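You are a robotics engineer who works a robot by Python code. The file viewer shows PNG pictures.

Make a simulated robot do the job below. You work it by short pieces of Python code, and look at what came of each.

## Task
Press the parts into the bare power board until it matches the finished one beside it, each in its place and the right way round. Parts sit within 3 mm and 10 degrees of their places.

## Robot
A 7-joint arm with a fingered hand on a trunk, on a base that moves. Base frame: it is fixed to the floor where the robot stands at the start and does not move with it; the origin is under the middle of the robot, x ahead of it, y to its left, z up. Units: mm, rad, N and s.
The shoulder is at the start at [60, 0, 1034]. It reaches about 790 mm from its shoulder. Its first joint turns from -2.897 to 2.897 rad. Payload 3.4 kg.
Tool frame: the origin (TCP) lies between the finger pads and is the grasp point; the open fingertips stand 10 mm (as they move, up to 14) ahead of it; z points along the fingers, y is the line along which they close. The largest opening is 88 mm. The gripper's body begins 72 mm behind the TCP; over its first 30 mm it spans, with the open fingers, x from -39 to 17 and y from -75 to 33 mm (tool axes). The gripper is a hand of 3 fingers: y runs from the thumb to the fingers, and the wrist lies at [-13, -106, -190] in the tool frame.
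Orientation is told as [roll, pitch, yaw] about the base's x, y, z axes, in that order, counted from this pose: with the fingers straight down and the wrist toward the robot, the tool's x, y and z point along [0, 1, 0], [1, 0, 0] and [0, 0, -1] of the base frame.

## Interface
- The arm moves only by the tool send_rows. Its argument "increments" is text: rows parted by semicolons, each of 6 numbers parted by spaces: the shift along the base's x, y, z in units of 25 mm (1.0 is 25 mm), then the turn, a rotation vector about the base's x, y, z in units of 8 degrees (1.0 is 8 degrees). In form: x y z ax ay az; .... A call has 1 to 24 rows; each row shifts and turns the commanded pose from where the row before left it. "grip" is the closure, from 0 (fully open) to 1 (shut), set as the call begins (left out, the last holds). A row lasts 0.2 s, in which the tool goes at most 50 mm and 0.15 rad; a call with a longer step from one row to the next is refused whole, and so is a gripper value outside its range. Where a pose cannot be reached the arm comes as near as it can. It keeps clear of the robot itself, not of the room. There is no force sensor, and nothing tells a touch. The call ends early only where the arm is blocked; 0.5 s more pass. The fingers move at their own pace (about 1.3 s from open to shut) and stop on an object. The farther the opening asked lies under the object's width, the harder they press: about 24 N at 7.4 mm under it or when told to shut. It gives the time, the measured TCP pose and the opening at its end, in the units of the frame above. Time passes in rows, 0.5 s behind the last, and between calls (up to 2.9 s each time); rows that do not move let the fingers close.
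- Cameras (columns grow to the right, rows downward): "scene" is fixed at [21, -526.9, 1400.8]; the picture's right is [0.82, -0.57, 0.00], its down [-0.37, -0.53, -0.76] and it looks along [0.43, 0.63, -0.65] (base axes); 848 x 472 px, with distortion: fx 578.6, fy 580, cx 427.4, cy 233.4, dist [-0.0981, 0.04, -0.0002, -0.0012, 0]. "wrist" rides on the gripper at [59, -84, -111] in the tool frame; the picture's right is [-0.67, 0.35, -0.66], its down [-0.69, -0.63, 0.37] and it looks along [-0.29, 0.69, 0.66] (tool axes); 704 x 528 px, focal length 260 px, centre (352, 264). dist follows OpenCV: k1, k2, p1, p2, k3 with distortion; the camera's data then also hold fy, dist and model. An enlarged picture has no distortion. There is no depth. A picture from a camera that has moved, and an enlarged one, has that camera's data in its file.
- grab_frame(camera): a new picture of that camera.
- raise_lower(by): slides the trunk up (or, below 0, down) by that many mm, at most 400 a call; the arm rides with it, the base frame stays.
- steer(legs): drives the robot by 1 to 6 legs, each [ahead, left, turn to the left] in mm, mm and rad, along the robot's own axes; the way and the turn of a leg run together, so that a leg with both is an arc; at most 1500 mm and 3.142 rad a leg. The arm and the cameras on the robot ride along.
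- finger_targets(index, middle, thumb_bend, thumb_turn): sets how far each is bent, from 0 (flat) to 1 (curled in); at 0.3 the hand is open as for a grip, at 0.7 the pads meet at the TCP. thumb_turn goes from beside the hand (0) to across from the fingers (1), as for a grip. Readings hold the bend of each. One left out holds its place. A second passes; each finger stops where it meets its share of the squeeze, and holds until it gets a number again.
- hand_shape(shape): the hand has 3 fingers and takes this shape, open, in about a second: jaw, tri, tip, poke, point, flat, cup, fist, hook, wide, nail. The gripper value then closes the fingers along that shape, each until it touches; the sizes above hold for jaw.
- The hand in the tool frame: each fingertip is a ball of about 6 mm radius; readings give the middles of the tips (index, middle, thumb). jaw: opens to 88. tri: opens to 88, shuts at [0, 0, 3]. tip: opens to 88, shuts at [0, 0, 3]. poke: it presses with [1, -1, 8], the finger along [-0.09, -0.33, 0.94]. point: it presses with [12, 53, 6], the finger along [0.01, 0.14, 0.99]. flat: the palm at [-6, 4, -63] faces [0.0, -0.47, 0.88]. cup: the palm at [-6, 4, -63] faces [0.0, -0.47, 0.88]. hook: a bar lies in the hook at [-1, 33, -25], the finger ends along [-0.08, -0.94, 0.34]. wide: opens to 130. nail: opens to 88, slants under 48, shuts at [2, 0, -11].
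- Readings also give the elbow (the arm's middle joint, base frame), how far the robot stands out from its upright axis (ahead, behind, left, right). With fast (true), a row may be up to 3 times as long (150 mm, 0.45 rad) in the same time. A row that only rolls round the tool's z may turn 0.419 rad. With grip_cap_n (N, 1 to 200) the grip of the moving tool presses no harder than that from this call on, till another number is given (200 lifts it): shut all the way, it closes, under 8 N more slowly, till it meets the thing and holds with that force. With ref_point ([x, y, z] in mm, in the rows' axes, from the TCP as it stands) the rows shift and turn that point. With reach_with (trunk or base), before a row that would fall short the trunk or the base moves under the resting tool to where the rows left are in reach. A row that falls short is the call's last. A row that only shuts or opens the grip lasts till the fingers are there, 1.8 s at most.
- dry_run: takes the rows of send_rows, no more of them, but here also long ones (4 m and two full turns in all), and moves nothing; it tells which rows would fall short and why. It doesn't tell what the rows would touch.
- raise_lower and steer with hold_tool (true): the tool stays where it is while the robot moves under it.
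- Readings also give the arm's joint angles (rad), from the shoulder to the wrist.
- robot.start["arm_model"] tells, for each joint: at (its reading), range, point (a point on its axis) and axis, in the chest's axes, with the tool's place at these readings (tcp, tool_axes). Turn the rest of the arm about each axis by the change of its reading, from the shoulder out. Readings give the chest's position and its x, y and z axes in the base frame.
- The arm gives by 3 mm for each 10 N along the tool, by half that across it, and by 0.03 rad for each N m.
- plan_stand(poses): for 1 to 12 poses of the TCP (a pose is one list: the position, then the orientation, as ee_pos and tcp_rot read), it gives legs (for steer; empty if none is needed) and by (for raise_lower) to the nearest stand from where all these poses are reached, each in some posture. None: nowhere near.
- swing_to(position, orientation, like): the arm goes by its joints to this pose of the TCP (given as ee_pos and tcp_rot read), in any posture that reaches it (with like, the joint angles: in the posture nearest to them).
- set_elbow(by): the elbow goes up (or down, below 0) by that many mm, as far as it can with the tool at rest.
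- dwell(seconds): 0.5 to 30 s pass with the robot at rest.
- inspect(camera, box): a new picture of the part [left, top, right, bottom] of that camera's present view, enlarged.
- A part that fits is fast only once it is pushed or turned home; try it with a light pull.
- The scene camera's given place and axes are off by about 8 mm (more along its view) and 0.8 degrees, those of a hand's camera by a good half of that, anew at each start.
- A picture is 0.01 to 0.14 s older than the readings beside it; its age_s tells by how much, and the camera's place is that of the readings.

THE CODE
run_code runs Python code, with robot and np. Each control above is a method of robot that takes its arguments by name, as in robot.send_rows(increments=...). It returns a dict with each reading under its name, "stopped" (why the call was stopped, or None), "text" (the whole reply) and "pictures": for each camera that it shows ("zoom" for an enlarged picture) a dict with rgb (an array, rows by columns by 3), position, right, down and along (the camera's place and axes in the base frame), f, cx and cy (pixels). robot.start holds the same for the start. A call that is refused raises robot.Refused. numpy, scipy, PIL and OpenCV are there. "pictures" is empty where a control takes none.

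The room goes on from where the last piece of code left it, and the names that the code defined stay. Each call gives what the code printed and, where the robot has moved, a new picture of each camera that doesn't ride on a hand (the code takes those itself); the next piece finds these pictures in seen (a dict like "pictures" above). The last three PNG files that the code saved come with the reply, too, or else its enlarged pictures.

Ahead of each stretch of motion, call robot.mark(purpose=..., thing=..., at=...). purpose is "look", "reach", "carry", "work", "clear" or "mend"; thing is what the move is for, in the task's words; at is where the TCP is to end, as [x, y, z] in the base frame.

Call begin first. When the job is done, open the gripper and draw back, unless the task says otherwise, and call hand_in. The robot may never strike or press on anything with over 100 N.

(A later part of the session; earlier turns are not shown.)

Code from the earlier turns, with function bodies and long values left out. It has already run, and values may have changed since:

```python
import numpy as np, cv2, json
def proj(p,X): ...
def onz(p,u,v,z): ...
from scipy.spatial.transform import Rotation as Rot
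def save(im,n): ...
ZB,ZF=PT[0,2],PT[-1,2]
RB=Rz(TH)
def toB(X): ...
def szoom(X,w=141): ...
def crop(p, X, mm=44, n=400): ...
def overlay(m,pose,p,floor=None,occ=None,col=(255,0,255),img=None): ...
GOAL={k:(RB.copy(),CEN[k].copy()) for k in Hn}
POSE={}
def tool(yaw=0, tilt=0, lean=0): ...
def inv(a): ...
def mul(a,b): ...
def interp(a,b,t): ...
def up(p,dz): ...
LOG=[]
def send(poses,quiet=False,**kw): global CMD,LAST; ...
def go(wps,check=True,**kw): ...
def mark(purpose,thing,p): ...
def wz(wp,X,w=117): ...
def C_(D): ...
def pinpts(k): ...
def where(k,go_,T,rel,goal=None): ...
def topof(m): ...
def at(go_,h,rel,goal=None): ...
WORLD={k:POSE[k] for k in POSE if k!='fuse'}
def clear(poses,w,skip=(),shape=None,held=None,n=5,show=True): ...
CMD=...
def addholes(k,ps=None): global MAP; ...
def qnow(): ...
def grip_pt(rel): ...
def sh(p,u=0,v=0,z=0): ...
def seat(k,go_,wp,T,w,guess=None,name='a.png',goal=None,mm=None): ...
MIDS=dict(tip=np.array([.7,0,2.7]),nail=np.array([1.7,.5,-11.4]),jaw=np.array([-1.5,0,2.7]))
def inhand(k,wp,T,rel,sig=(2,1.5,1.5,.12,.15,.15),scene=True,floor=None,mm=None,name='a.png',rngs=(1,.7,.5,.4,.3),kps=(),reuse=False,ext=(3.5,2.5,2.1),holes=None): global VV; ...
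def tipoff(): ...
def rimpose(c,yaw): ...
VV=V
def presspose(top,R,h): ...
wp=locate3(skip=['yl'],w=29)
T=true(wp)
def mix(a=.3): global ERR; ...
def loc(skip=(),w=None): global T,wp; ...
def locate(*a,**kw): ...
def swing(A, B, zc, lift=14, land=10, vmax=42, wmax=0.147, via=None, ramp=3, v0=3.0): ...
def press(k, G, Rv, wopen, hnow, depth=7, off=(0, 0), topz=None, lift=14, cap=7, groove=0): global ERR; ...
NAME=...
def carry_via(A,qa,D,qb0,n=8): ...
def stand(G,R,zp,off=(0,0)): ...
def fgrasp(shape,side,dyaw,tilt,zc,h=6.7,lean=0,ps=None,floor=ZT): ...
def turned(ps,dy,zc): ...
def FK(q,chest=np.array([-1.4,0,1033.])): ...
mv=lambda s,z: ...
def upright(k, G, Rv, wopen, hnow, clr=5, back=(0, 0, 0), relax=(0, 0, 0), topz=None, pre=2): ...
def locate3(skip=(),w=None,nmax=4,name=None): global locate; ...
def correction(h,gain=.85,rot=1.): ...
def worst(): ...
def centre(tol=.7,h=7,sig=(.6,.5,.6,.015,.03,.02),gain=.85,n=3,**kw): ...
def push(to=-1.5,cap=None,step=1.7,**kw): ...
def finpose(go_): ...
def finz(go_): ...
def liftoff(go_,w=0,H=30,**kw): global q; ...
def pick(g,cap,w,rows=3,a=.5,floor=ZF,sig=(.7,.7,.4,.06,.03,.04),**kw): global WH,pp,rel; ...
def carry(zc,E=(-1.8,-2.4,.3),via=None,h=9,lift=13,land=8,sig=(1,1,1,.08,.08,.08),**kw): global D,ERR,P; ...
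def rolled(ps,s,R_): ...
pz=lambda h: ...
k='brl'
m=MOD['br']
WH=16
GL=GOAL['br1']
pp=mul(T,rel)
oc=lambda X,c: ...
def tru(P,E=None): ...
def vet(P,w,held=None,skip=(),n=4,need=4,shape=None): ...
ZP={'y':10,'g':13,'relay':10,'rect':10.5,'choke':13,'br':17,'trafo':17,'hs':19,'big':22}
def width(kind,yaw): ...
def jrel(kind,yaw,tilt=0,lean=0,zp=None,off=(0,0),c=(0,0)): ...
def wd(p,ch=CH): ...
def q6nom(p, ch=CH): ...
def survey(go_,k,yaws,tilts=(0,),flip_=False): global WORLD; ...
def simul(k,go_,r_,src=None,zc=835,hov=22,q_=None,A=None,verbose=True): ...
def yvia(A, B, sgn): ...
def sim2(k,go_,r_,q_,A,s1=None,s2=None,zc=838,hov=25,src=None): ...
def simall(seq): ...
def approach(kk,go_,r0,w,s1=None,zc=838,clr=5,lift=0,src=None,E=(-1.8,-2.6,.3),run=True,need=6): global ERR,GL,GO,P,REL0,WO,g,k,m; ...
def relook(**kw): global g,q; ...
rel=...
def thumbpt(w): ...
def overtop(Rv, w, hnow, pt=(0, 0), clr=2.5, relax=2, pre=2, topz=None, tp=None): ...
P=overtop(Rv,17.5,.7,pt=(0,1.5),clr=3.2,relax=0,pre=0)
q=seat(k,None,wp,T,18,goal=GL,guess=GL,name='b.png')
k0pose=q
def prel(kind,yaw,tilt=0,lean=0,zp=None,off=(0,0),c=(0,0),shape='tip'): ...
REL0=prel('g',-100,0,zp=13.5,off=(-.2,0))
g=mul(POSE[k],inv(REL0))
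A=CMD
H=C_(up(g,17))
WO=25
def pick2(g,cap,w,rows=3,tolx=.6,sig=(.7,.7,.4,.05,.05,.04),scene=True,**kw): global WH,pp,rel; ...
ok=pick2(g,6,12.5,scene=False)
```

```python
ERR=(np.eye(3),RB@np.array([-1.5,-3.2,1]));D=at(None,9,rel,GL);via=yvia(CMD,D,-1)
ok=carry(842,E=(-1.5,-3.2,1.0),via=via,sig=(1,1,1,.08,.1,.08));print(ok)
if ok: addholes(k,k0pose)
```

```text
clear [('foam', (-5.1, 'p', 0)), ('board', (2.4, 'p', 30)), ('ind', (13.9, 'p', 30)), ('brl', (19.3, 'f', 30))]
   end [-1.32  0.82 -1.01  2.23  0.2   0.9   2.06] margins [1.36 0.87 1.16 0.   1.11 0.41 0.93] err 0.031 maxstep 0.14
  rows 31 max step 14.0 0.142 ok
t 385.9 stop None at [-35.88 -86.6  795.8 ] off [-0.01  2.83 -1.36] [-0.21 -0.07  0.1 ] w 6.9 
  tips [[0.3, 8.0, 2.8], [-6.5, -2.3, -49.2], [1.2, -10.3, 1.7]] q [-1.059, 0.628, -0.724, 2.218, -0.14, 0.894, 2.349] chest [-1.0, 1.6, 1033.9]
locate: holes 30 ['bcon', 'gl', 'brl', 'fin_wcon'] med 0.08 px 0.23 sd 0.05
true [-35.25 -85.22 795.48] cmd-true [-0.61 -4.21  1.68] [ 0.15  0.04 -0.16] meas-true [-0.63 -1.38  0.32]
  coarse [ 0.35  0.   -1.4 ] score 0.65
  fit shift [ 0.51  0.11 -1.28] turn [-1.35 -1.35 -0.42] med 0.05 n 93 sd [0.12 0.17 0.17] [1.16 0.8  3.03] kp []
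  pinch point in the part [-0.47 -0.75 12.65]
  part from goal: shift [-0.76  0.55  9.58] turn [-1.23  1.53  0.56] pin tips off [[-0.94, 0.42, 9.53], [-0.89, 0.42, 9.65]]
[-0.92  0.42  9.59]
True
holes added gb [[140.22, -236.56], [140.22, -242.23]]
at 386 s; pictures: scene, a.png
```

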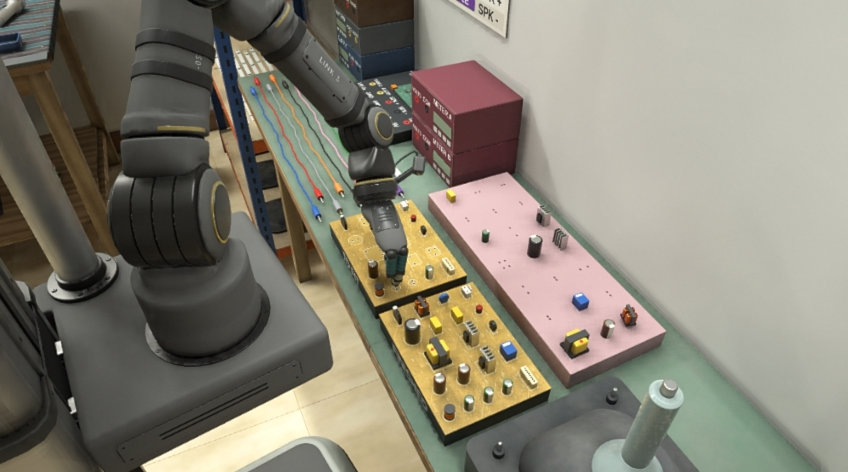

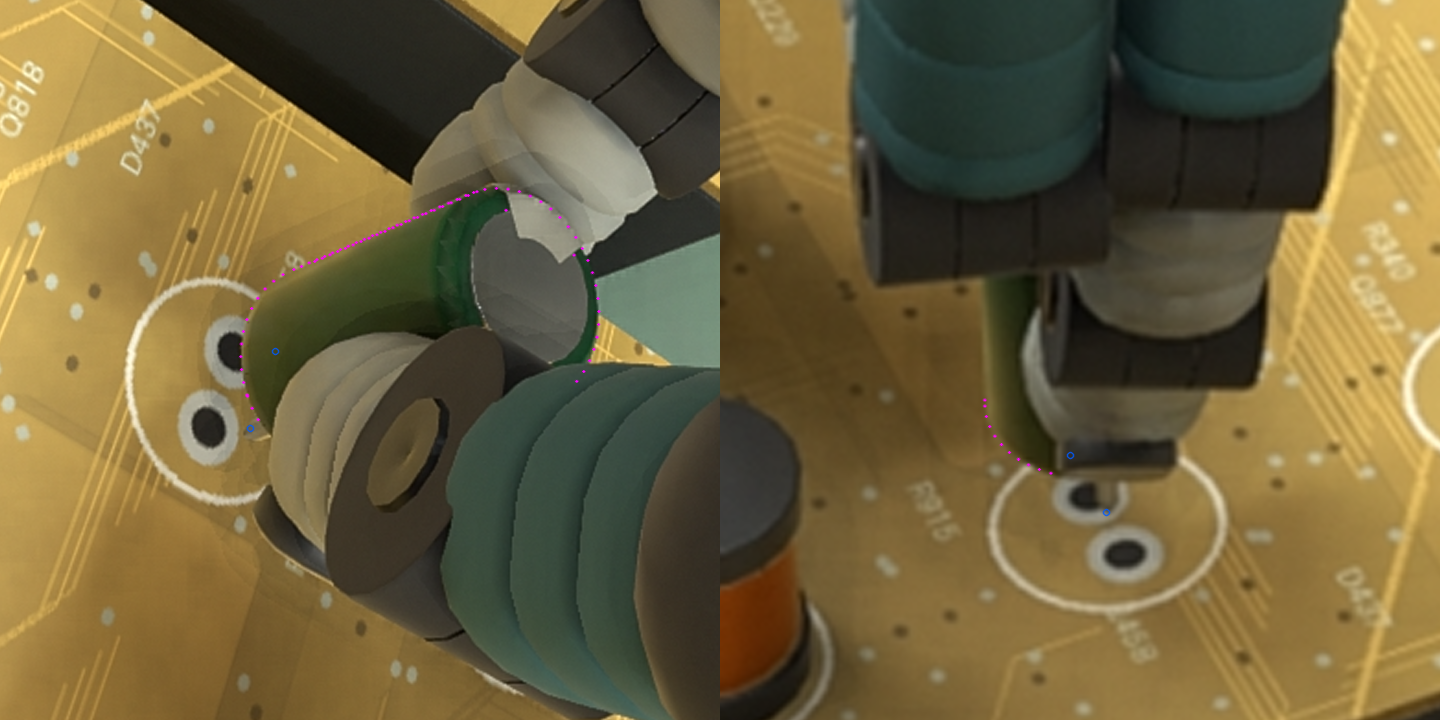

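```python
o=centre(tol=.6)
if worst()<.7:
    print(finz('g1'));d=push(-2.5,cap=7)
```

```text
locate: holes 33 ['bcon', 'gl', 'brl', 'fin_wcon'] med 0.08 px 0.35 sd 0.04
true [-33.55 -85.67 793.22] cmd-true [-2.11 -4.58  1.33] [ 0.31 -0.31 -0.2 ] meas-true [-0.06 -2.51  0.08]
  fit shift [-0.38 -0.07 -0.02] turn [ 0.12 -2.52 -0.08] med 0.06 n 90 sd [0.09 0.12 0.15] [0.71 0.63 1.09] kp []
  pinch point in the part [-0.11 -0.89 12.65]
  part from goal: shift [0.36 0.66 7.37] turn [0.42 2.81 0.09] pin tips off [[0.07, 0.7, 7.39], [0.07, 0.7, 7.35]]
   tips [0.07 0.7  7.37] worst 0.71
locate: holes 34 ['bcon', 'gl', 'brl', 'fin_wcon'] med 0.07 px 0.35 sd 0.05
true [-35.7  -86.18 793.3 ] cmd-true [-1.07 -4.51  0.86] [-0.18 -0.04 -0.15] meas-true [ 0.08 -2.1  -0.1 ]
  fit shift [ 0.16 -0.19 -0.02] turn [-0.16  0.21  0.01] med 0.07 n 84 sd [0.11 0.17 0.21] [0.71 0.7  1.09] kp []
  pinch point in the part [-0.3  -1.05 12.62]
  part from goal: shift [-0.73  0.28  7.5 ] turn [ 0.29 -0.45 -0.05] pin tips off [[-0.68, 0.31, 7.52], [-0.68, 0.31, 7.49]]
   tips [-0.68  0.31  7.51] worst 0.75
locate: holes 34 ['bcon', 'gl', 'brl', 'fin_wcon'] med 0.07 px 0.35 sd 0.05
true [-34.93 -86.31 793.08] cmd-true [-1.09 -4.53  0.59] [-0.27  0.3  -0.05] meas-true [ 0.68 -2.26 -0.38]
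  fit shift [-0.03  0.   -0.08] turn [-0.05 -0.33 -0.12] med 0.04 n 84 sd [0.1  0.15 0.18] [0.71 0.61 1.09] kp []
  pinch point in the part [-0.27 -1.06 12.54]
  part from goal: shift [-0.1   0.1   7.36] turn [ 0.09 -0.01  0.01] pin tips off [[-0.1, 0.11, 7.36], [-0.1, 0.11, 7.36]]
   tips [-0.1   0.11  7.36] worst 0.15
-0.5
t 389.0 stop None at [-36.11 -88.36 786.3 ] off [-0.14  2.54  2.5 ] [-0.16 -0.23  0.11] w 8.2 
  tips [[0.7, 7.3, 2.8], [-6.5, -2.3, -49.2], [0.8, -10.7, 1.6]] q [-1.091, 0.646, -0.735, 2.26, -0.136, 0.803, 2.419] chest [-1.2, 1.7, 1033.9]
locate: holes 28 ['bcon', 'gl', 'brl', 'fin_wcon'] med 0.07 px 0.39 sd 0.05
true [-35.36 -86.12 785.39] cmd-true [-0.61 -4.78 -1.58]
  coarse [0.35 0.35 0.35] score 0.62
  fit shift [ 0.64 -0.19 -0.12] turn [3.12 4.34 0.57] med 0.08 n 79 sd [0.37 0.55 0.74] [1.47 1.03 2.23] kp []
  pinch point in the part [-0.93 -1.14 12.45]
  part from goal: shift [ 1.18  0.79 -0.07] turn [ 2.1  -4.81 -0.36] pin tips off [[1.69, 1.0, 0.06], [1.67, 1.01, -0.15]]
[ 1.68  1.   -0.04]
at 389 s; pictures: scene, b.png, a.png
```

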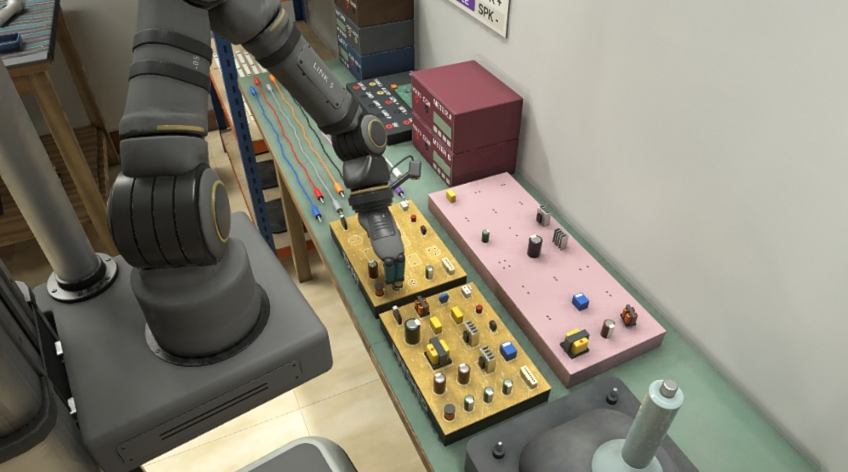

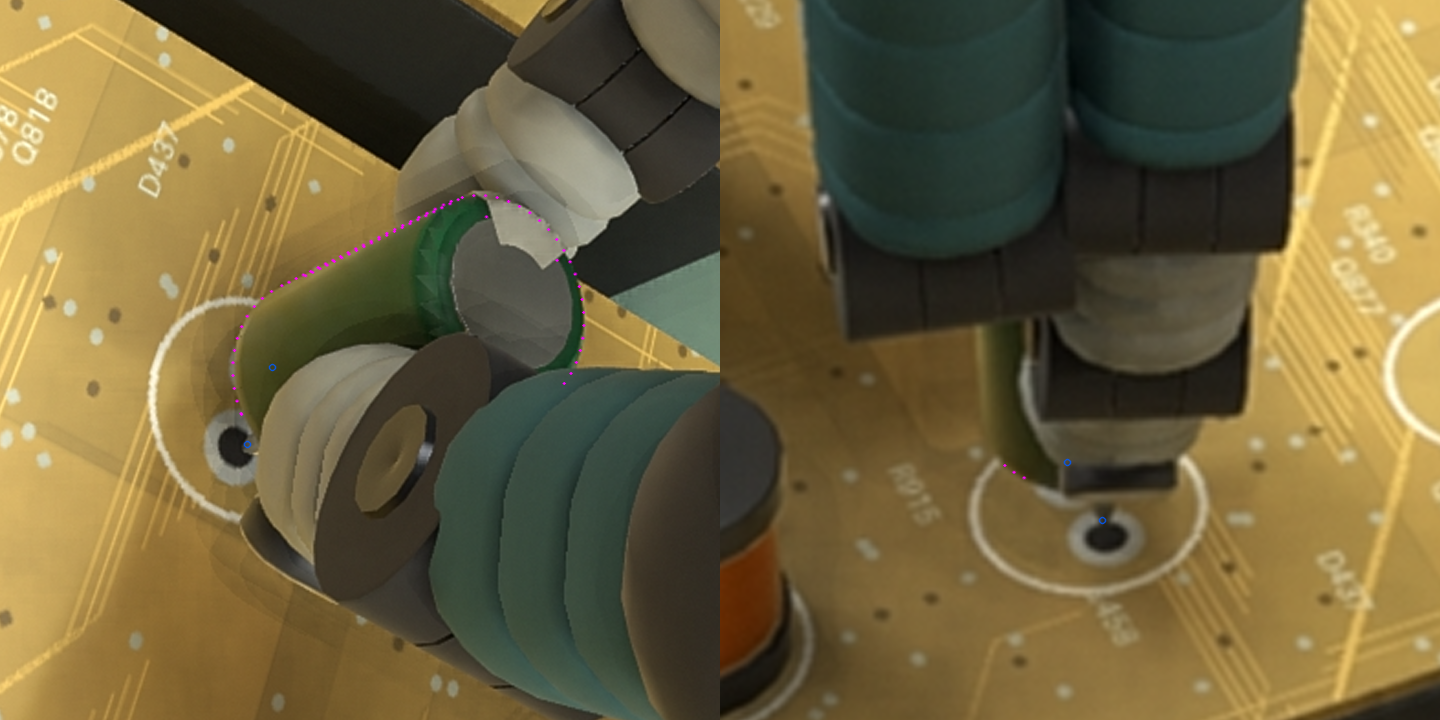

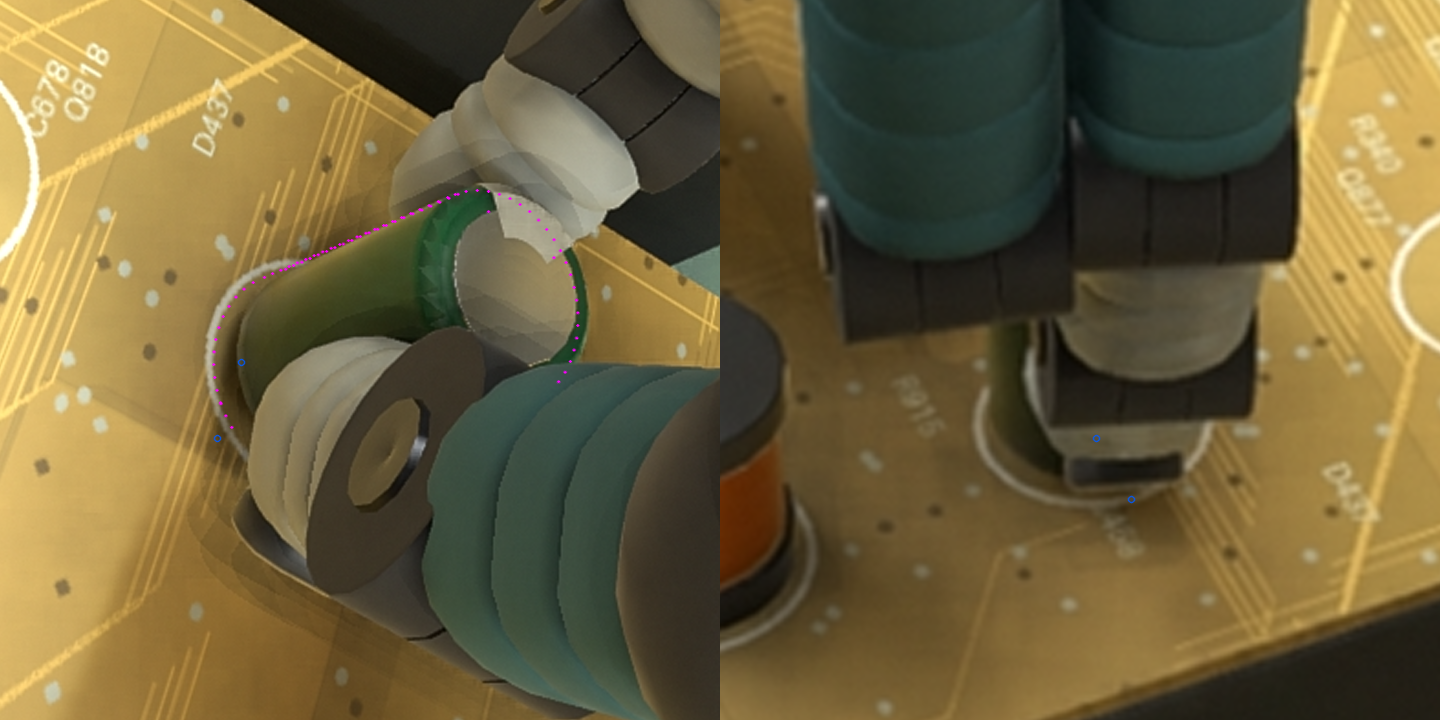

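```python
def correction(h,gain=.85,rot=1.):
    pp=mul(T,rel);P_=pinpts(k).mean(0);tip=pp[0]@P_+pp[1];o=tipoff();w=Rot.from_matrix(GL[0]@pp[0].T).as_rotvec()
    dead=np.radians(1.6);a=np.linalg.norm(w[:2]);w[:2]*=0 if a<dead else max(.6,1-dead/2/a)
    if abs(w[2])*np.linalg.norm(pinpts(k)[:,:2],axis=1).max()<.15: w[2]=0
    dR=Rot.from_rotvec(rot*w).as_matrix();dt=dR@(T[1]-tip)+tip-T[1]+RB@np.array([-o[0]*gain,-o[1]*gain,min(h-o[2],1)])
    return dR@CMD[0],CMD[1]+dt
def gotop(Rv,w,hnow,pt=(0,0),E=None,relax=1.5,pre=2,clr=3.,need=1.5,topz=None):
    global ERR,P,q,WP
    WORLD[k]=up(GL,hnow);e=(CMD[1]-T[1])@RB;ERR=(np.eye(3),RB@np.array(E if E is not None else [.5*e[0]-.7,.5*e[1]-2,1.1]));WP=w
    P=overtop(Rv,w,hnow,pt=pt,clr=clr,relax=relax,pre=pre,topz=topz)
    if not vet(P,w,need=need): return False
    mark('reach',NAME[k],P[-1]);send(P,grip=1-w/88);loc([k],w);q=seat(k,None,wp,T,w,goal=GL,guess=up(GL,hnow),name='b.png');WORLD[k]=q
    print('  thumb over goal',(T[1]+T[0]@thumbpt(w)-GL[1])@RB,'top',(q[1]+q[0]@np.array([pt[0],pt[1],topz or topof(m)])-GL[1])@RB);return True
def thumbpress(pt=(0,0),over=7,topz=None):
    global q
    topz=topz or topof(m);th=(T[1]+T[0]@thumbpt(WP)-GL[1])@RB;t0=(q[1]+q[0]@np.array([pt[0],pt[1],topz])-GL[1])@RB;t1=np.array([pt[0],pt[1],topz]);A=CMD
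    gap=th[2]-t0[2]-6.3;d0=t0[:2]-th[:2];d1=t1[:2]-th[:2];tot=th[2]-topz-6.3+over;n=int(np.ceil(tot/2.3));P=[]
    for z in np.linspace(0,tot,n+1)[1:]:
        d=d0*min(1,z/max(gap*.7,.1)) if z<gap else d0+(d1-d0)*min(1,(z-gap)/(t0[2]-topz+2));P.append(sh(A,d[0],d[1],-z))
    mark('work',NAME[k],up(P[-1],over));send(P);loc([k],WP);print('  thumb over goal',(T[1]+T[0]@thumbpt(WP)-GL[1])@RB);q=seat(k,None,wp,T,WP,goal=GL,guess=GL,name='b.png')
Rv=tool(-97);gotop(Rv,24,1.0)
```

```text
clear [('gb', (2.6, 'f', 8)), ('board', (3.4, 'f', 0)), ('brl', (12.6, 'f', 0)), ('ind', (17.2, 'f', 1))]
   end [-1.22  0.63 -0.94  2.32 -0.05  0.79  2.17] margins [1.65 1.38 1.62 0.25 2.79 1.18 0.65] err 0.0 maxstep 0.03
  rows 10 max step 6.3 0.017 ok
t 392.5 stop None at [ -36.48 -104.91  803.6 ] off [ 0.65  2.83 -0.92] [ 0.11 -0.07  0.09] w 22.1 
  tips [[0.1, 18.0, 4.1], [-8.0, -4.2, -40.6], [0.1, -18.6, 2.6]] q [-1.077, 0.546, -0.789, 2.311, -0.211, 0.808, 2.316] chest [-1.0, 1.5, 1033.9]
locate: holes 18 ['bcon', 'gl', 'brl', 'fin_wcon'] med 0.07 px 0.35 sd 0.08
true [ -35.61 -102.71  803.36] cmd-true [-1.53 -5.02  1.17]
  coarse [ 0.34 -0.01 -2.1 ] score 0.63
  SEAT gb shift [ 0.05 -0.17  0.27] turn [ 1.23 -0.13 -0.24]
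  thumb over goal [ 0.49  0.64 30.3 ] top [-0.   -0.6  20.27]
at 393 s; pictures: scene, b.png
```

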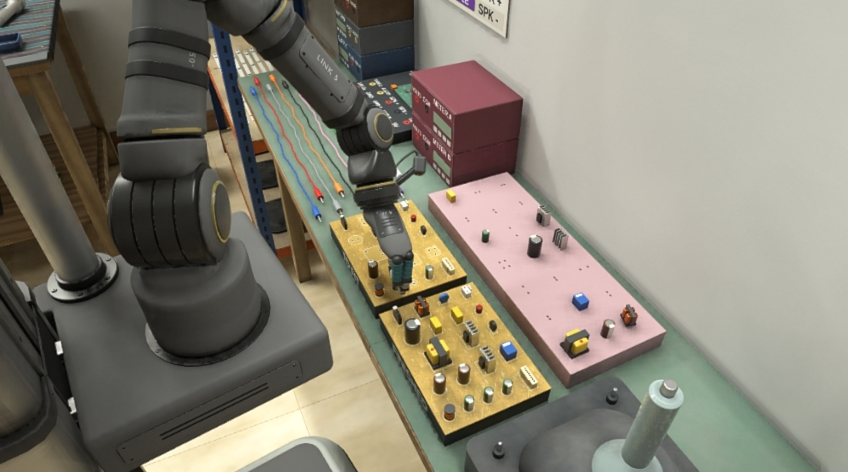

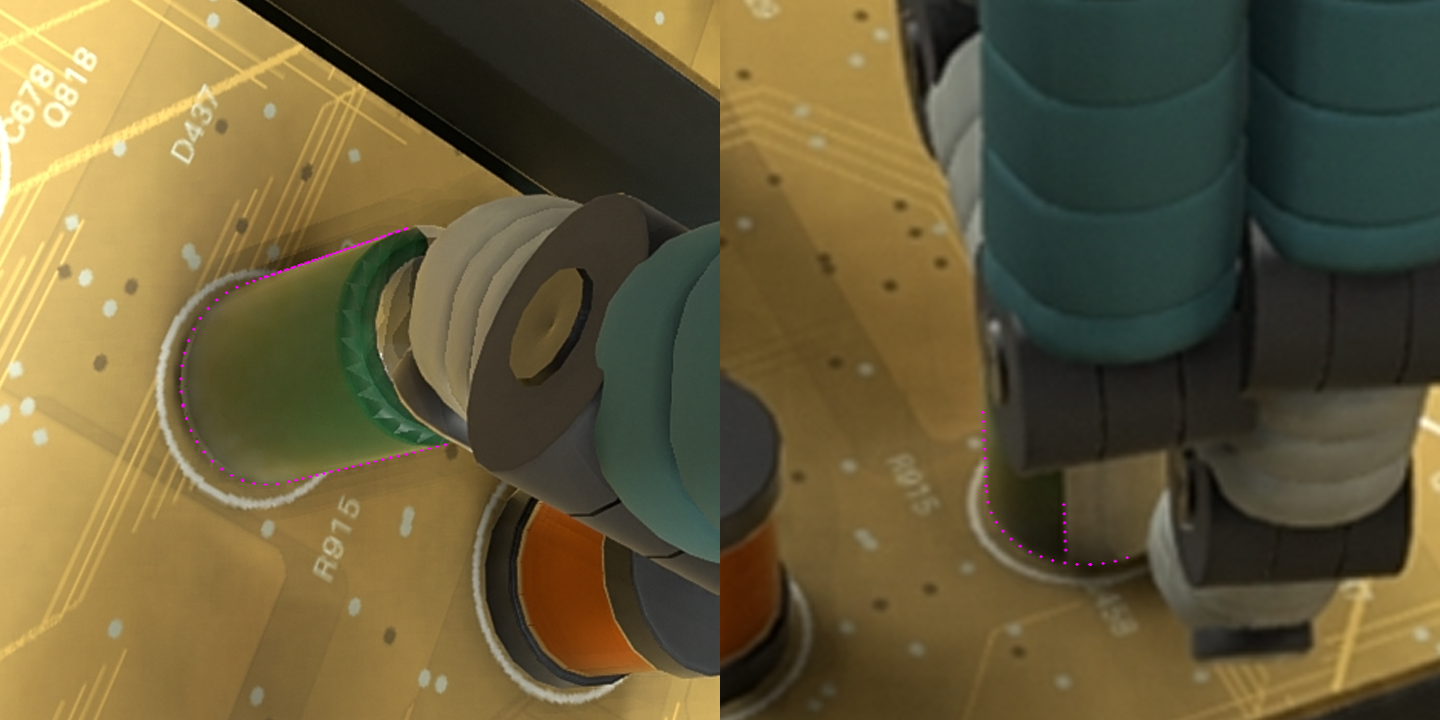

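```python
thumbpress(over=7)
ok=liftoff('g1',24,H=26)
```

```text
t 393.8 stop None at [ -35.06 -105.6   798.9 ] off [2.57 2.78 5.38] [ 0.65 -0.37 -0.09] w 23.9 
  tips [[0.1, 18.0, 4.1], [-8.0, -4.2, -40.6], [0.4, -19.3, 1.9]] q [-1.059, 0.562, -0.778, 2.313, -0.201, 0.78, 2.311] chest [-1.5, 1.6, 1033.9]
locate: holes 19 ['bcon', 'gl', 'brl', 'fin_wcon'] med 0.07 px 0.35 sd 0.08
true [ -35.62 -103.77  798.72] cmd-true [-2.02 -4.61 -5.2 ]
  thumb over goal [ 0.53 -0.39 25.82]
  coarse [ 0.34 -0.36 -1.05] score 0.63
  SEAT gb shift [ 0.23 -0.07  0.  ] turn [ 0.73  1.02 -0.03]
locate: holes 21 ['bcon', 'gl', 'brl', 'fin_wcon'] med 0.07 px 0.37 sd 0.09
true [ -36.27 -103.05  818.33] cmd-true [-1.36 -5.33  1.2 ]
  coarse [-0.01 -0.01 -1.05] score 0.68
  SEAT gb shift [ 0.25  0.1  -0.2 ] turn [ 0.34 -0.13 -1.25]
  finished board reads -0.5 seated
at 395 s; pictures: scene, b.png
```

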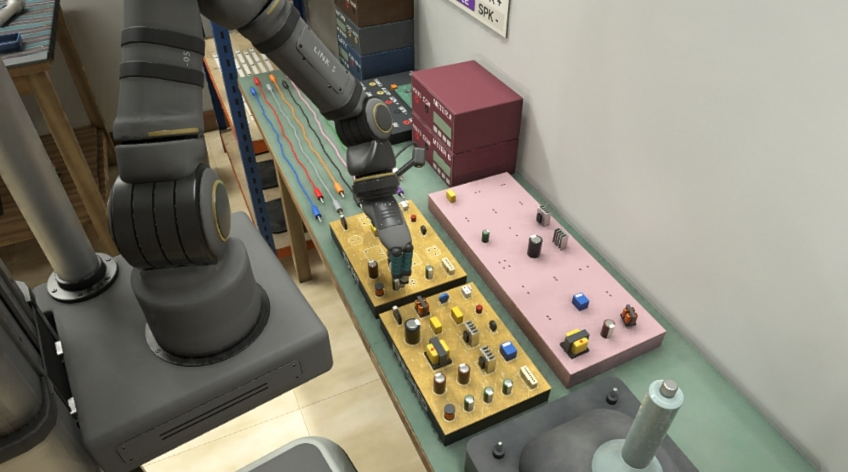

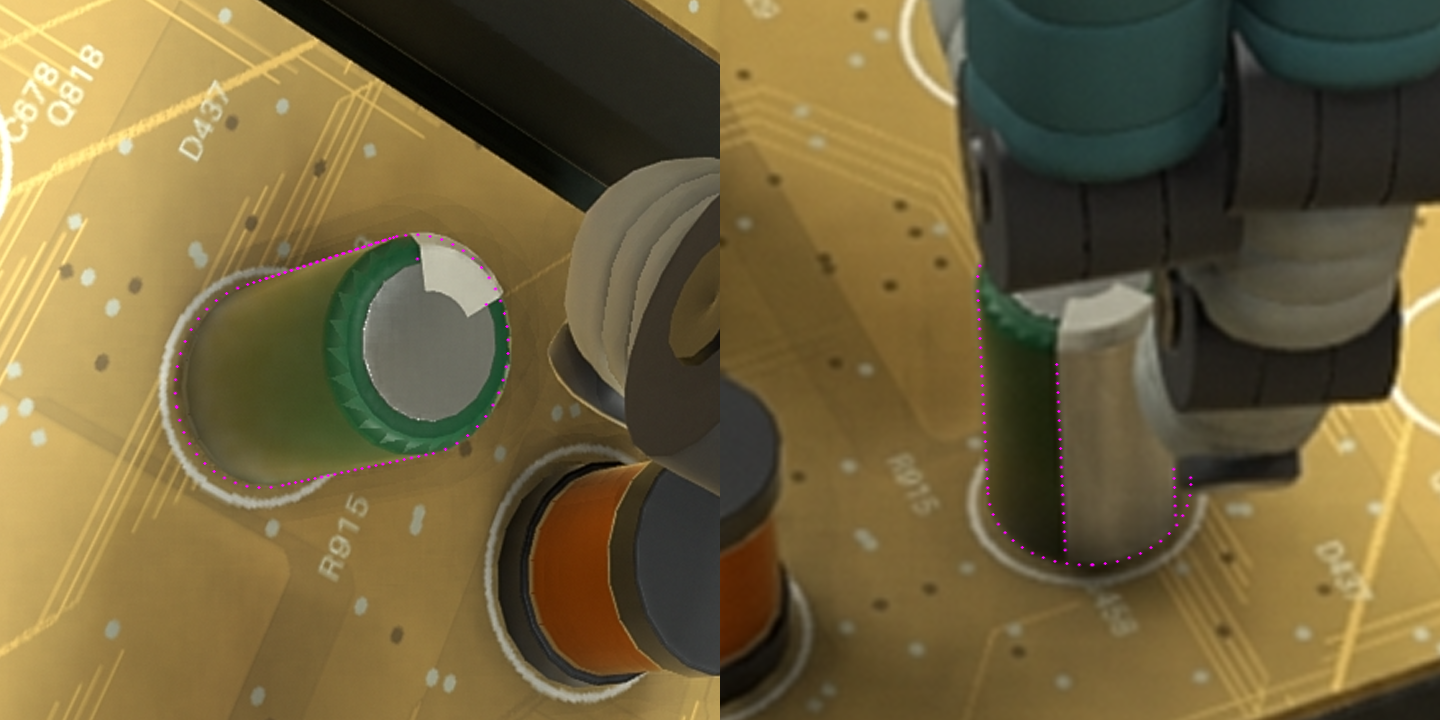

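```python
r0=prel('g',-115,0,zp=13.5,off=(-.2,0))
sim2('ga','g2',r0,qnow(),CMD);clear(mul(GOAL['g2'],inv(r0)),24)
approach('ga','g2',r0,25,E=(-1.5,-3.2,.8))
Xf=finpose('g2')[1]+[0,0,10];c2=crop(szoom(Xf),Xf,46,720);save(overlay(m,finpose('g2'),c2,ZB,None),'c.png')
```

```text
g2
    rows 15 end [-0.79  0.72 -0.69  2.04 -0.66  0.11  1.56] travel 3.6 maxstep 0.11 min|q6| 0.11 margin 0.24
    rows 20 end [-1.05  0.81 -0.87  2.03  0.17  1.04  2.24] travel 3.7 maxstep 0.10 min|q6| 0.11 margin 0.48
  clear [('board', (6.9, 'f', 0)), ('gl', (13.4, 'f', 0)), ('gb', (14.2, 'f', 0)), ('fin_choke', (17.5, 'f', 0)), ('fin', (21.1, 'f', 0))]
  clear [('ga', (11.1, 'f', 13)), ('foam', (26.4, 'f', 13)), ('gb', (32.1, 'f', 0)), ('fin_choke', (34.9, 'f', 0))]
   end [-0.77  0.63 -0.68  2.06 -0.68  0.15  1.52] margins [1.69 1.43 1.67 0.24 2.18 1.13 0.7 ] err 0.0 maxstep 0.11
  rows 14 max step 20.4 0.14 ok
t 398.6 stop None at [140.9  -53.87 810.6 ] off [ 2.36  3.15 -1.31] [ 0.05  0.23 -0.12] w 23.1 
  tips [[0.1, 18.0, 4.1], [-8.0, -4.2, -40.6], [-0.1, -20.6, 2.6]] q [-0.763, 0.634, -0.663, 2.049, -0.681, 0.169, 1.527] chest [-1.5, 0.7, 1033.3]
locate: holes 10 ['bcon', 'fin_wcon', 'fin_fuse', 'hsa'] med 0.11 px 0.36 sd 0.06
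true [140.77 -51.73 810.67] cmd-true [-2.23 -5.29  1.24]
  fit shift [0.07 0.13 0.14] turn [ 0.15  0.01 -0.23] med 0.09 n 204 sd [0.04 0.06 0.09] [0.51 0.4  1.49] kp []
  moved [ 0.16 -0.04  0.14] [ 0.03 -0.15 -0.23] at [140.29 -53.21 775.55]
  clear [('ga', (4.9, 'f', 1)), ('foam', (7.1, 'f', 1)), ('big', (36.0, 'f', 1)), ('bench', (42.0, 'f', 1))]
at 399 s; pictures: scene, a.png, c.png
```

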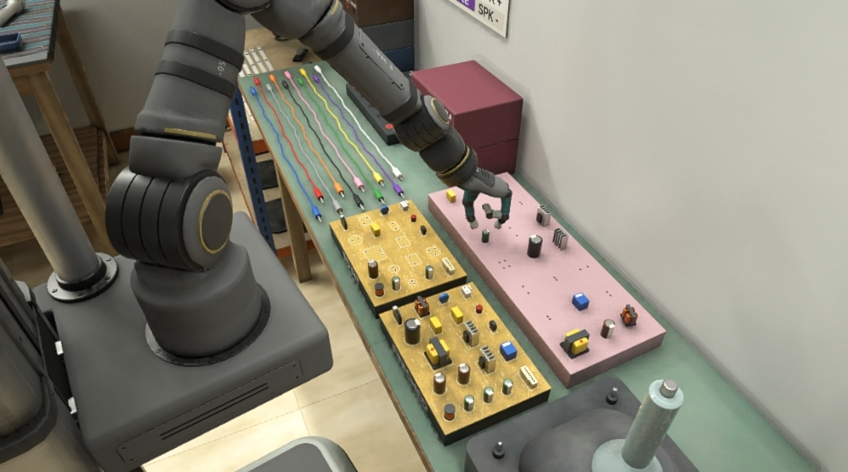

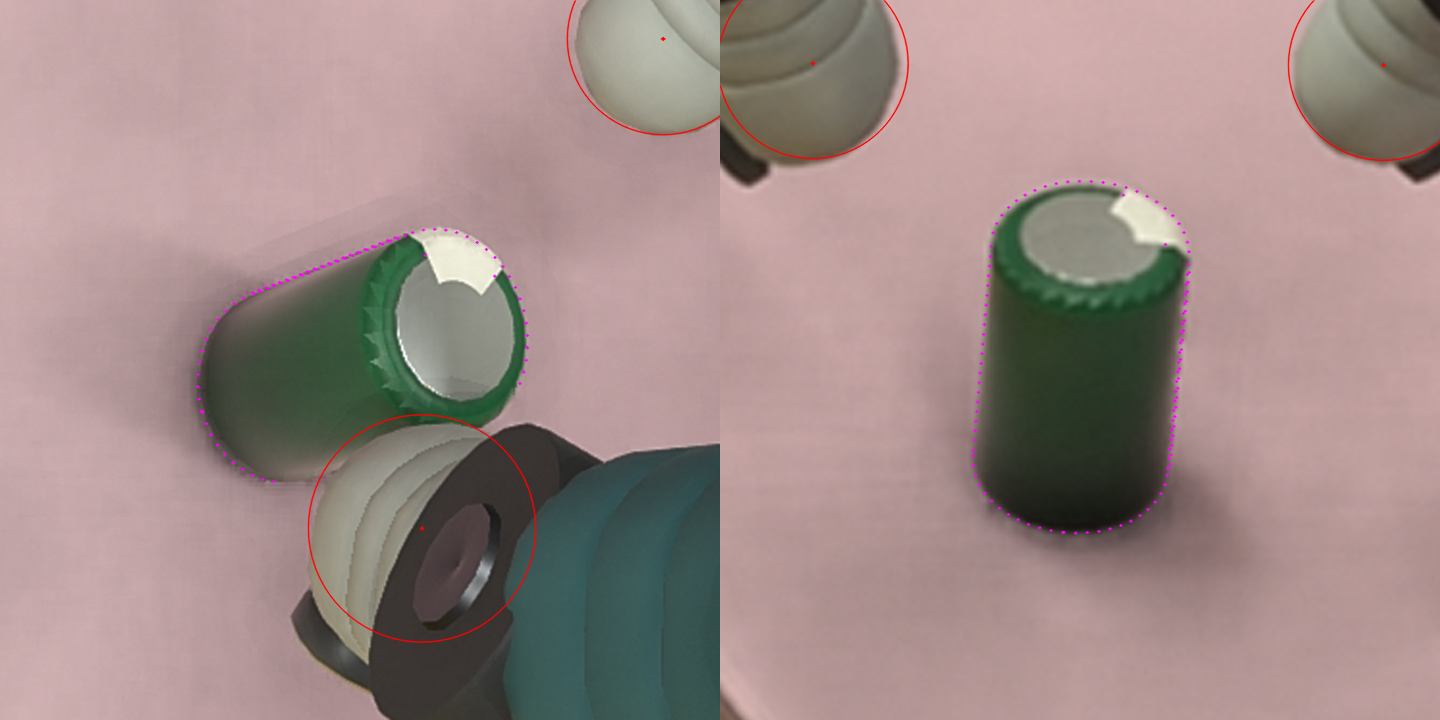

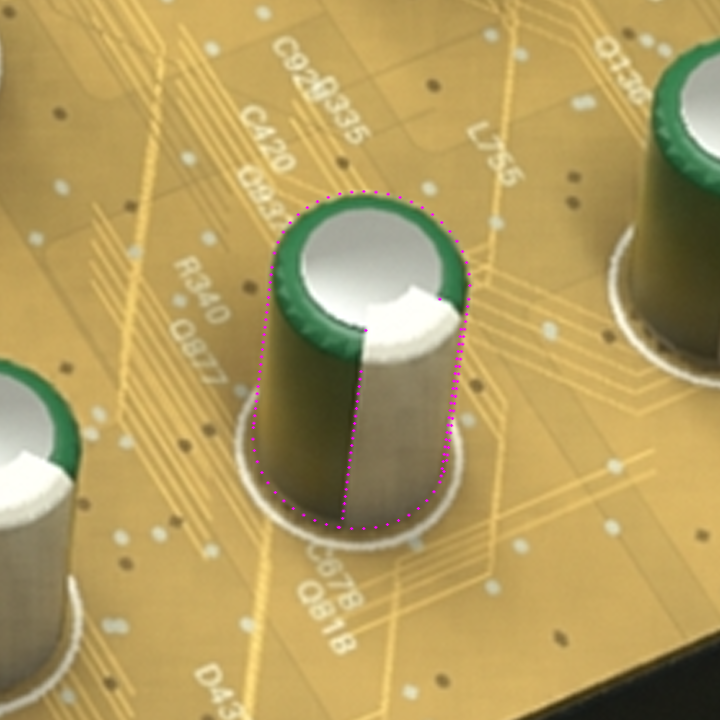

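```python
POSE[k]=q;WORLD[k]=q;k0pose=q
ok=pick2(g,6,12.5);print(ok)
```

```text
locate: holes 9 ['bcon', 'fin_wcon', 'hsa', 'hsb'] med 0.12 px 0.15 sd 0.07
true [139.4  -52.73 794.75] cmd-true [-0.88 -4.47 -0.73]
  off before [ 0.59 -1.04 -3.  ]
t 400.8 stop None at [140.18 -54.49 790.5 ] off [ 0.97  3.69 -0.51] [0.05 0.16 0.01] w 5.9 
  tips [[1.6, 8.4, 3.5], [-8.0, -3.8, -42.6], [0.1, -11.6, 1.8]] q [-0.785, 0.714, -0.689, 2.046, -0.667, 0.103, 1.566] chest [-1.4, 0.6, 1033.3]
locate: holes 0 ['bcon', 'fin_wcon', 'hsa', 'hsb'] med 0.06 px None sd 0.28
true [140.22 -53.47 791.28] cmd-true [-1.01 -4.71 -0.27]
  off [0.27 0.02 0.47]
  coarse [-0.   -1.05  0.  ] score 0.6
  fit shift [ 0.16 -1.52 -0.29] turn [-2.62 -1.57  0.51] med 0.09 n 173 sd [0.08 0.07 0.1 ] [0.51 0.63 2.02] kp []
  pinch point in the part [-0.34 -1.51 12.67]
   [139.37 -53.   775.87] [-1.72  2.52 -0.5 ]
True
at 401 s; pictures: scene, b.png
```

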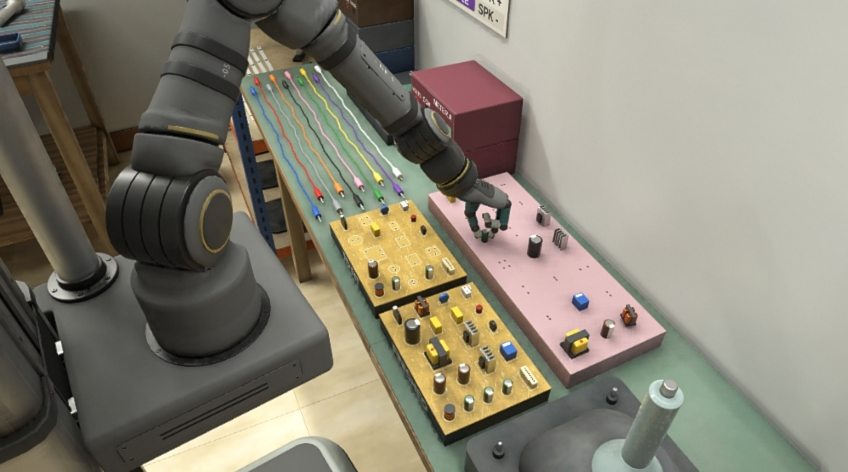

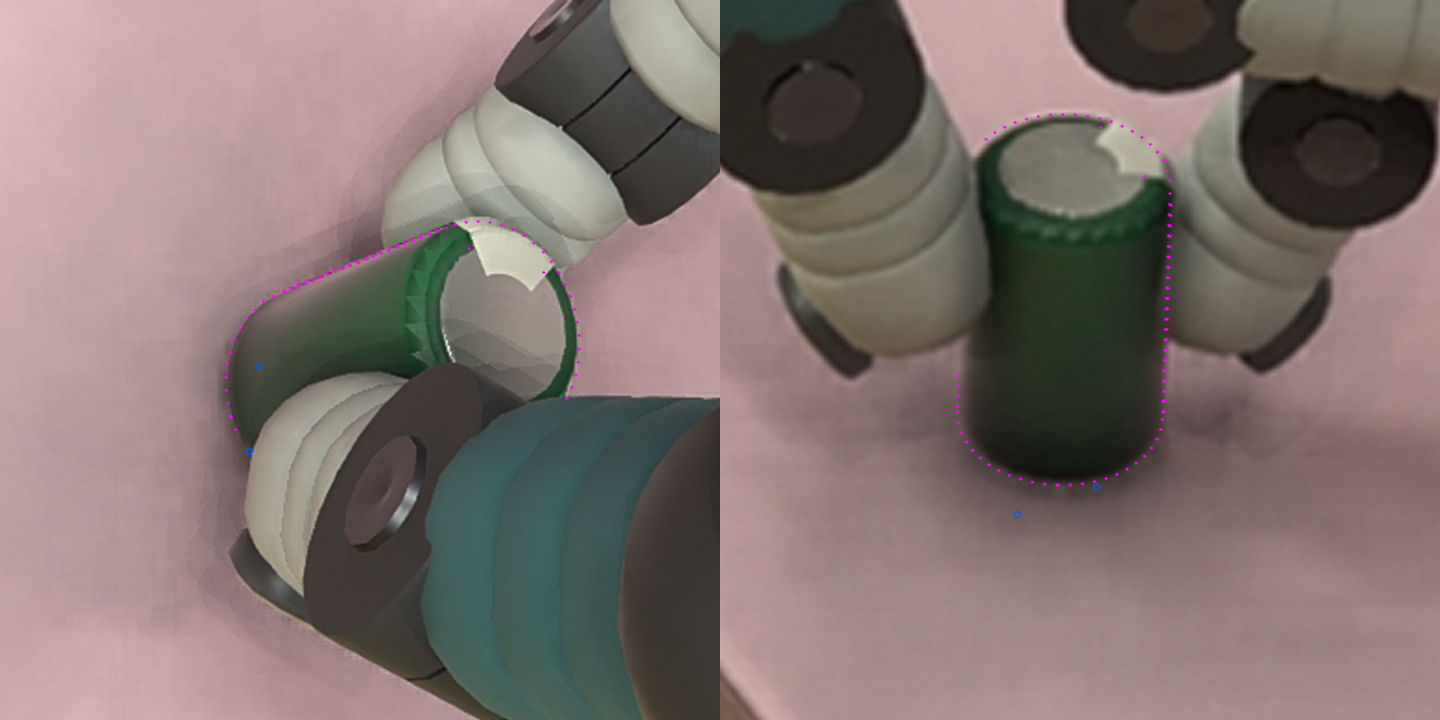

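```python
ok=carry(828,E=(-1.0,-4.4,1.2),h=8.5,sig=(1,1,1,.08,.1,.08));print(ok)
if ok: addholes(k,k0pose)
```

```text
clear [('foam', (-5.5, 'p', 0)), ('board', (1.9, 'p', 19)), ('gl', (13.2, 'f', 19)), ('gb', (14.0, 'f', 19))]
   end [-1.07  0.76 -0.89  2.11  0.17  0.95  2.23] margins [1.79 1.3  1.67 0.45 2.19 1.03 0.75] err 0.0 maxstep 0.09
  rows 20 max step 13.7 0.141 ok
t 405.3 stop None at [ -7.29 -88.25 795.2 ] off [ 0.56  2.95 -0.36] [-0.23  0.13  0.15] w 4.0 
  tips [[1.4, 7.0, 4.0], [-6.8, -2.0, -48.3], [0.9, -11.6, 3.2]] q [-0.929, 0.674, -0.728, 2.1, 0.005, 0.948, 2.372] chest [-1.6, 0.8, 1033.8]
locate: holes 23 ['bcon', 'gl', 'fin_wcon', 'brl'] med 0.11 px 0.29 sd 0.05
true [ -6.78 -87.02 795.21] cmd-true [-1.07 -4.18  0.36] [ 0.18 -0.1  -0.18] meas-true [-0.51 -1.23 -0.01]
  coarse [ 0.35 -0.7   0.35] score 0.72
  fit shift [ 0.52 -0.41  0.57] turn [ 1.34 -0.68  0.16] med 0.06 n 79 sd [0.37 0.54 0.72] [1.19 0.84 4.33] kp []
  pinch point in the part [-1.01 -1.68 13.2 ]
  part from goal: shift [0.69 0.25 8.85] turn [1.33 0.18 0.09] pin tips off [[0.67, 0.39, 8.91], [0.68, 0.39, 8.78]]
[0.67 0.39 8.85]
True
holes added ga [[143.11, -53.25], [137.46, -53.25]]
at 405 s; pictures: scene, a.png
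```

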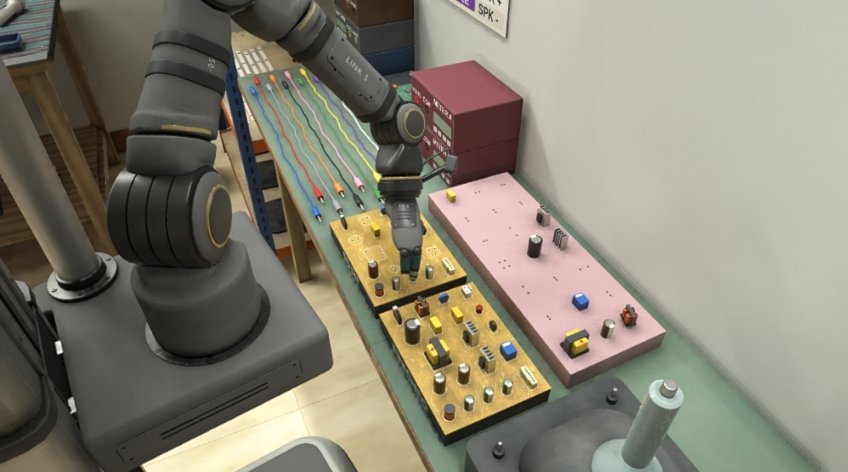

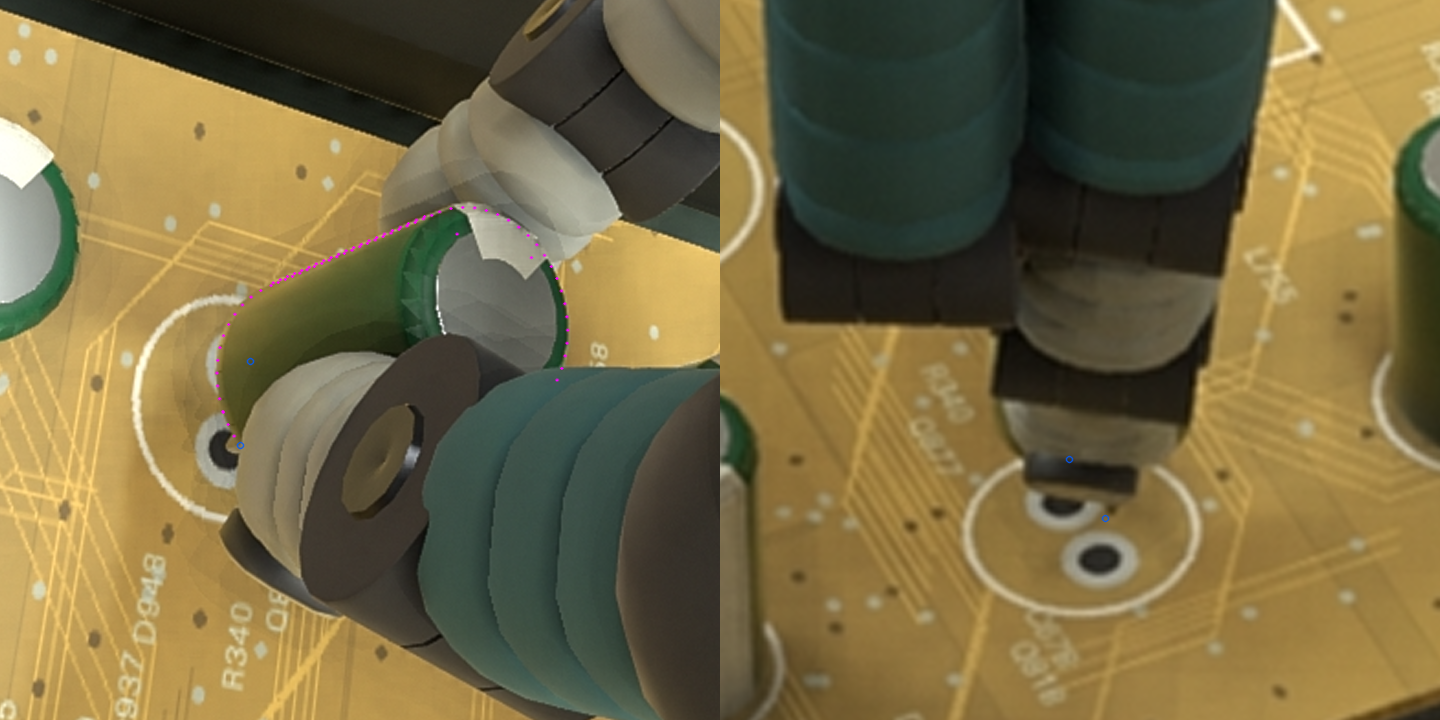

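```python
def pinview(name='c.png',mm=22,n=720,z=2):
    X=GL[1]+[0,0,z];V=[crop(wz(wp,X,70),X,mm,n),crop(szoom(X),X,mm,n)];pp=mul(T,rel);ims=[]
    for c in V:
        im=c['rgb'].copy()
        for u,v in proj(c,pinpts(k)@pp[0].T+pp[1]): cv2.circle(im,(int(u),int(v)),4,(0,90,255),1,cv2.LINE_AA)
        ims.append(im)
    save(np.hstack(ims),name);return V
PV=pinview()
```

```text
at 405 s; pictures: c.png
```

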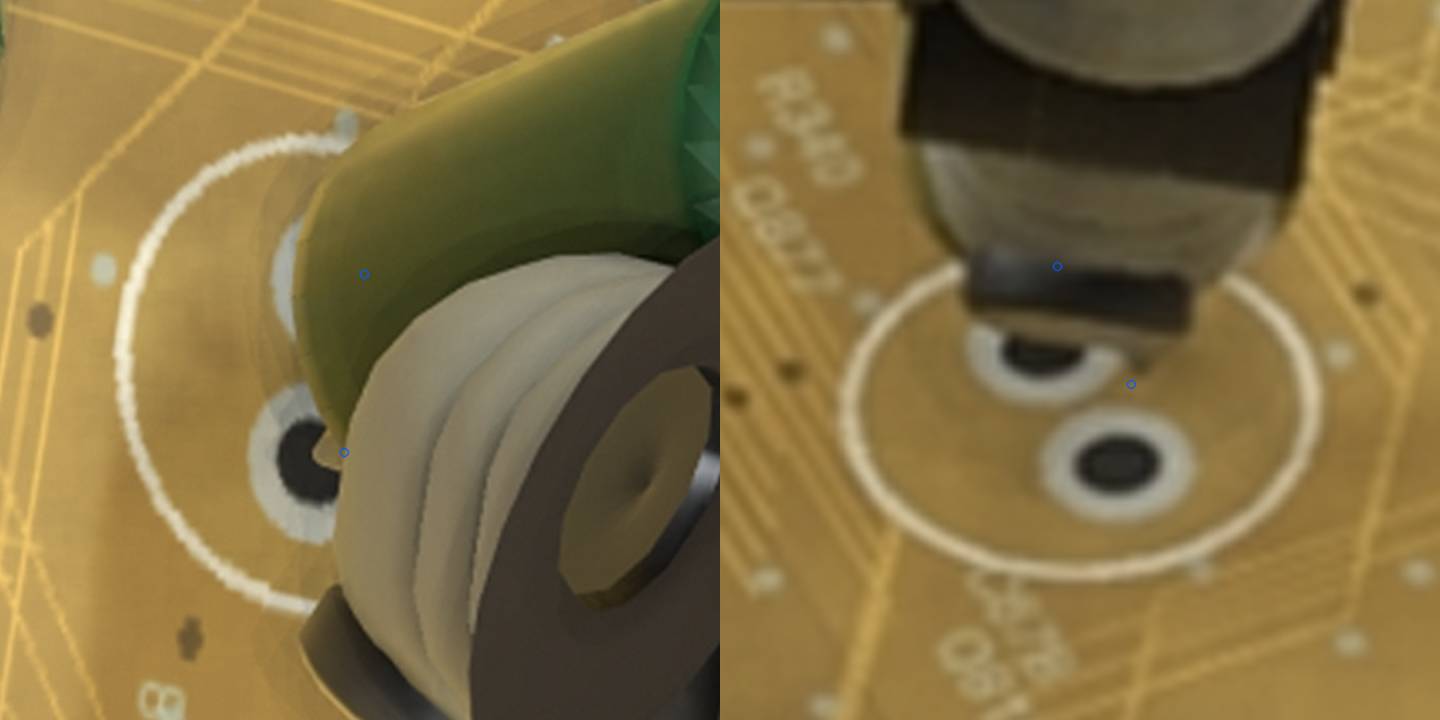

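```python
def kpc(PV,L):
    o=[]
    for i,Pm,u,v in L:
        X=onz(PV[i],u,v,GL[1][2]+2);uu,vv=proj(VV[i],X)[0];o.append((i,Pm,uu,vv))
    return o
def refit(PV,L,sig=(1,1,1.2,.04,.05,.04)):
    global rel
    rel=inhand(k,wp,T,rel,sig=sig,floor=ZB,name='b.png',rngs=(.7,.5,.4,.3),reuse=True,kps=kpc(PV,L));grip_pt(rel);where(k,None,T,rel,GL)
refit(PV,[(0,(0,2.75,-6),322,454),(1,(0,-2.75,-6),421,371)])
o=centre(tol=.6,n=1,sig=(.25,.25,.25,.01,.02,.01));PV=pinview()
```

```text
fit shift [-0.05 -0.12 -0.06] turn [1.12 1.29 2.34] med 0.07 n 84 sd [0.11 0.16 0.16] [0.6  0.4  1.63] kp [0.1  0.05 0.06 0.03]
  pinch point in the part [-1.01 -1.81 13.14]
  part from goal: shift [1.13 0.46 8.96] turn [ 1.93 -1.42 -2.26] pin tips off [[1.39, 0.66, 9.06], [1.18, 0.67, 8.87]]
locate: holes 22 ['bcon', 'gl', 'fin_wcon', 'brl'] med 0.11 px 0.29 sd 0.05
true [ -6.64 -87.02 793.19] cmd-true [-1.95 -4.25  0.49] [-0.38  0.05 -0.18] meas-true [-1.22 -0.2   0.21]
  fit shift [-0.29  0.02 -0.15] turn [ 0.18 -1.21 -0.03] med 0.07 n 80 sd [0.11 0.15 0.19] [0.52 0.6  0.57] kp []
  pinch point in the part [-0.72 -1.9  13.  ]
  part from goal: shift [0.54 0.51 7.04] turn [ 1.82  0.41 -2.2 ] pin tips off [[0.61, 0.7, 7.13], [0.4, 0.7, 6.96]]
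   tips [0.5  0.7  7.05] worst 0.92
at 406 s; pictures: scene, b.png, c.png
```

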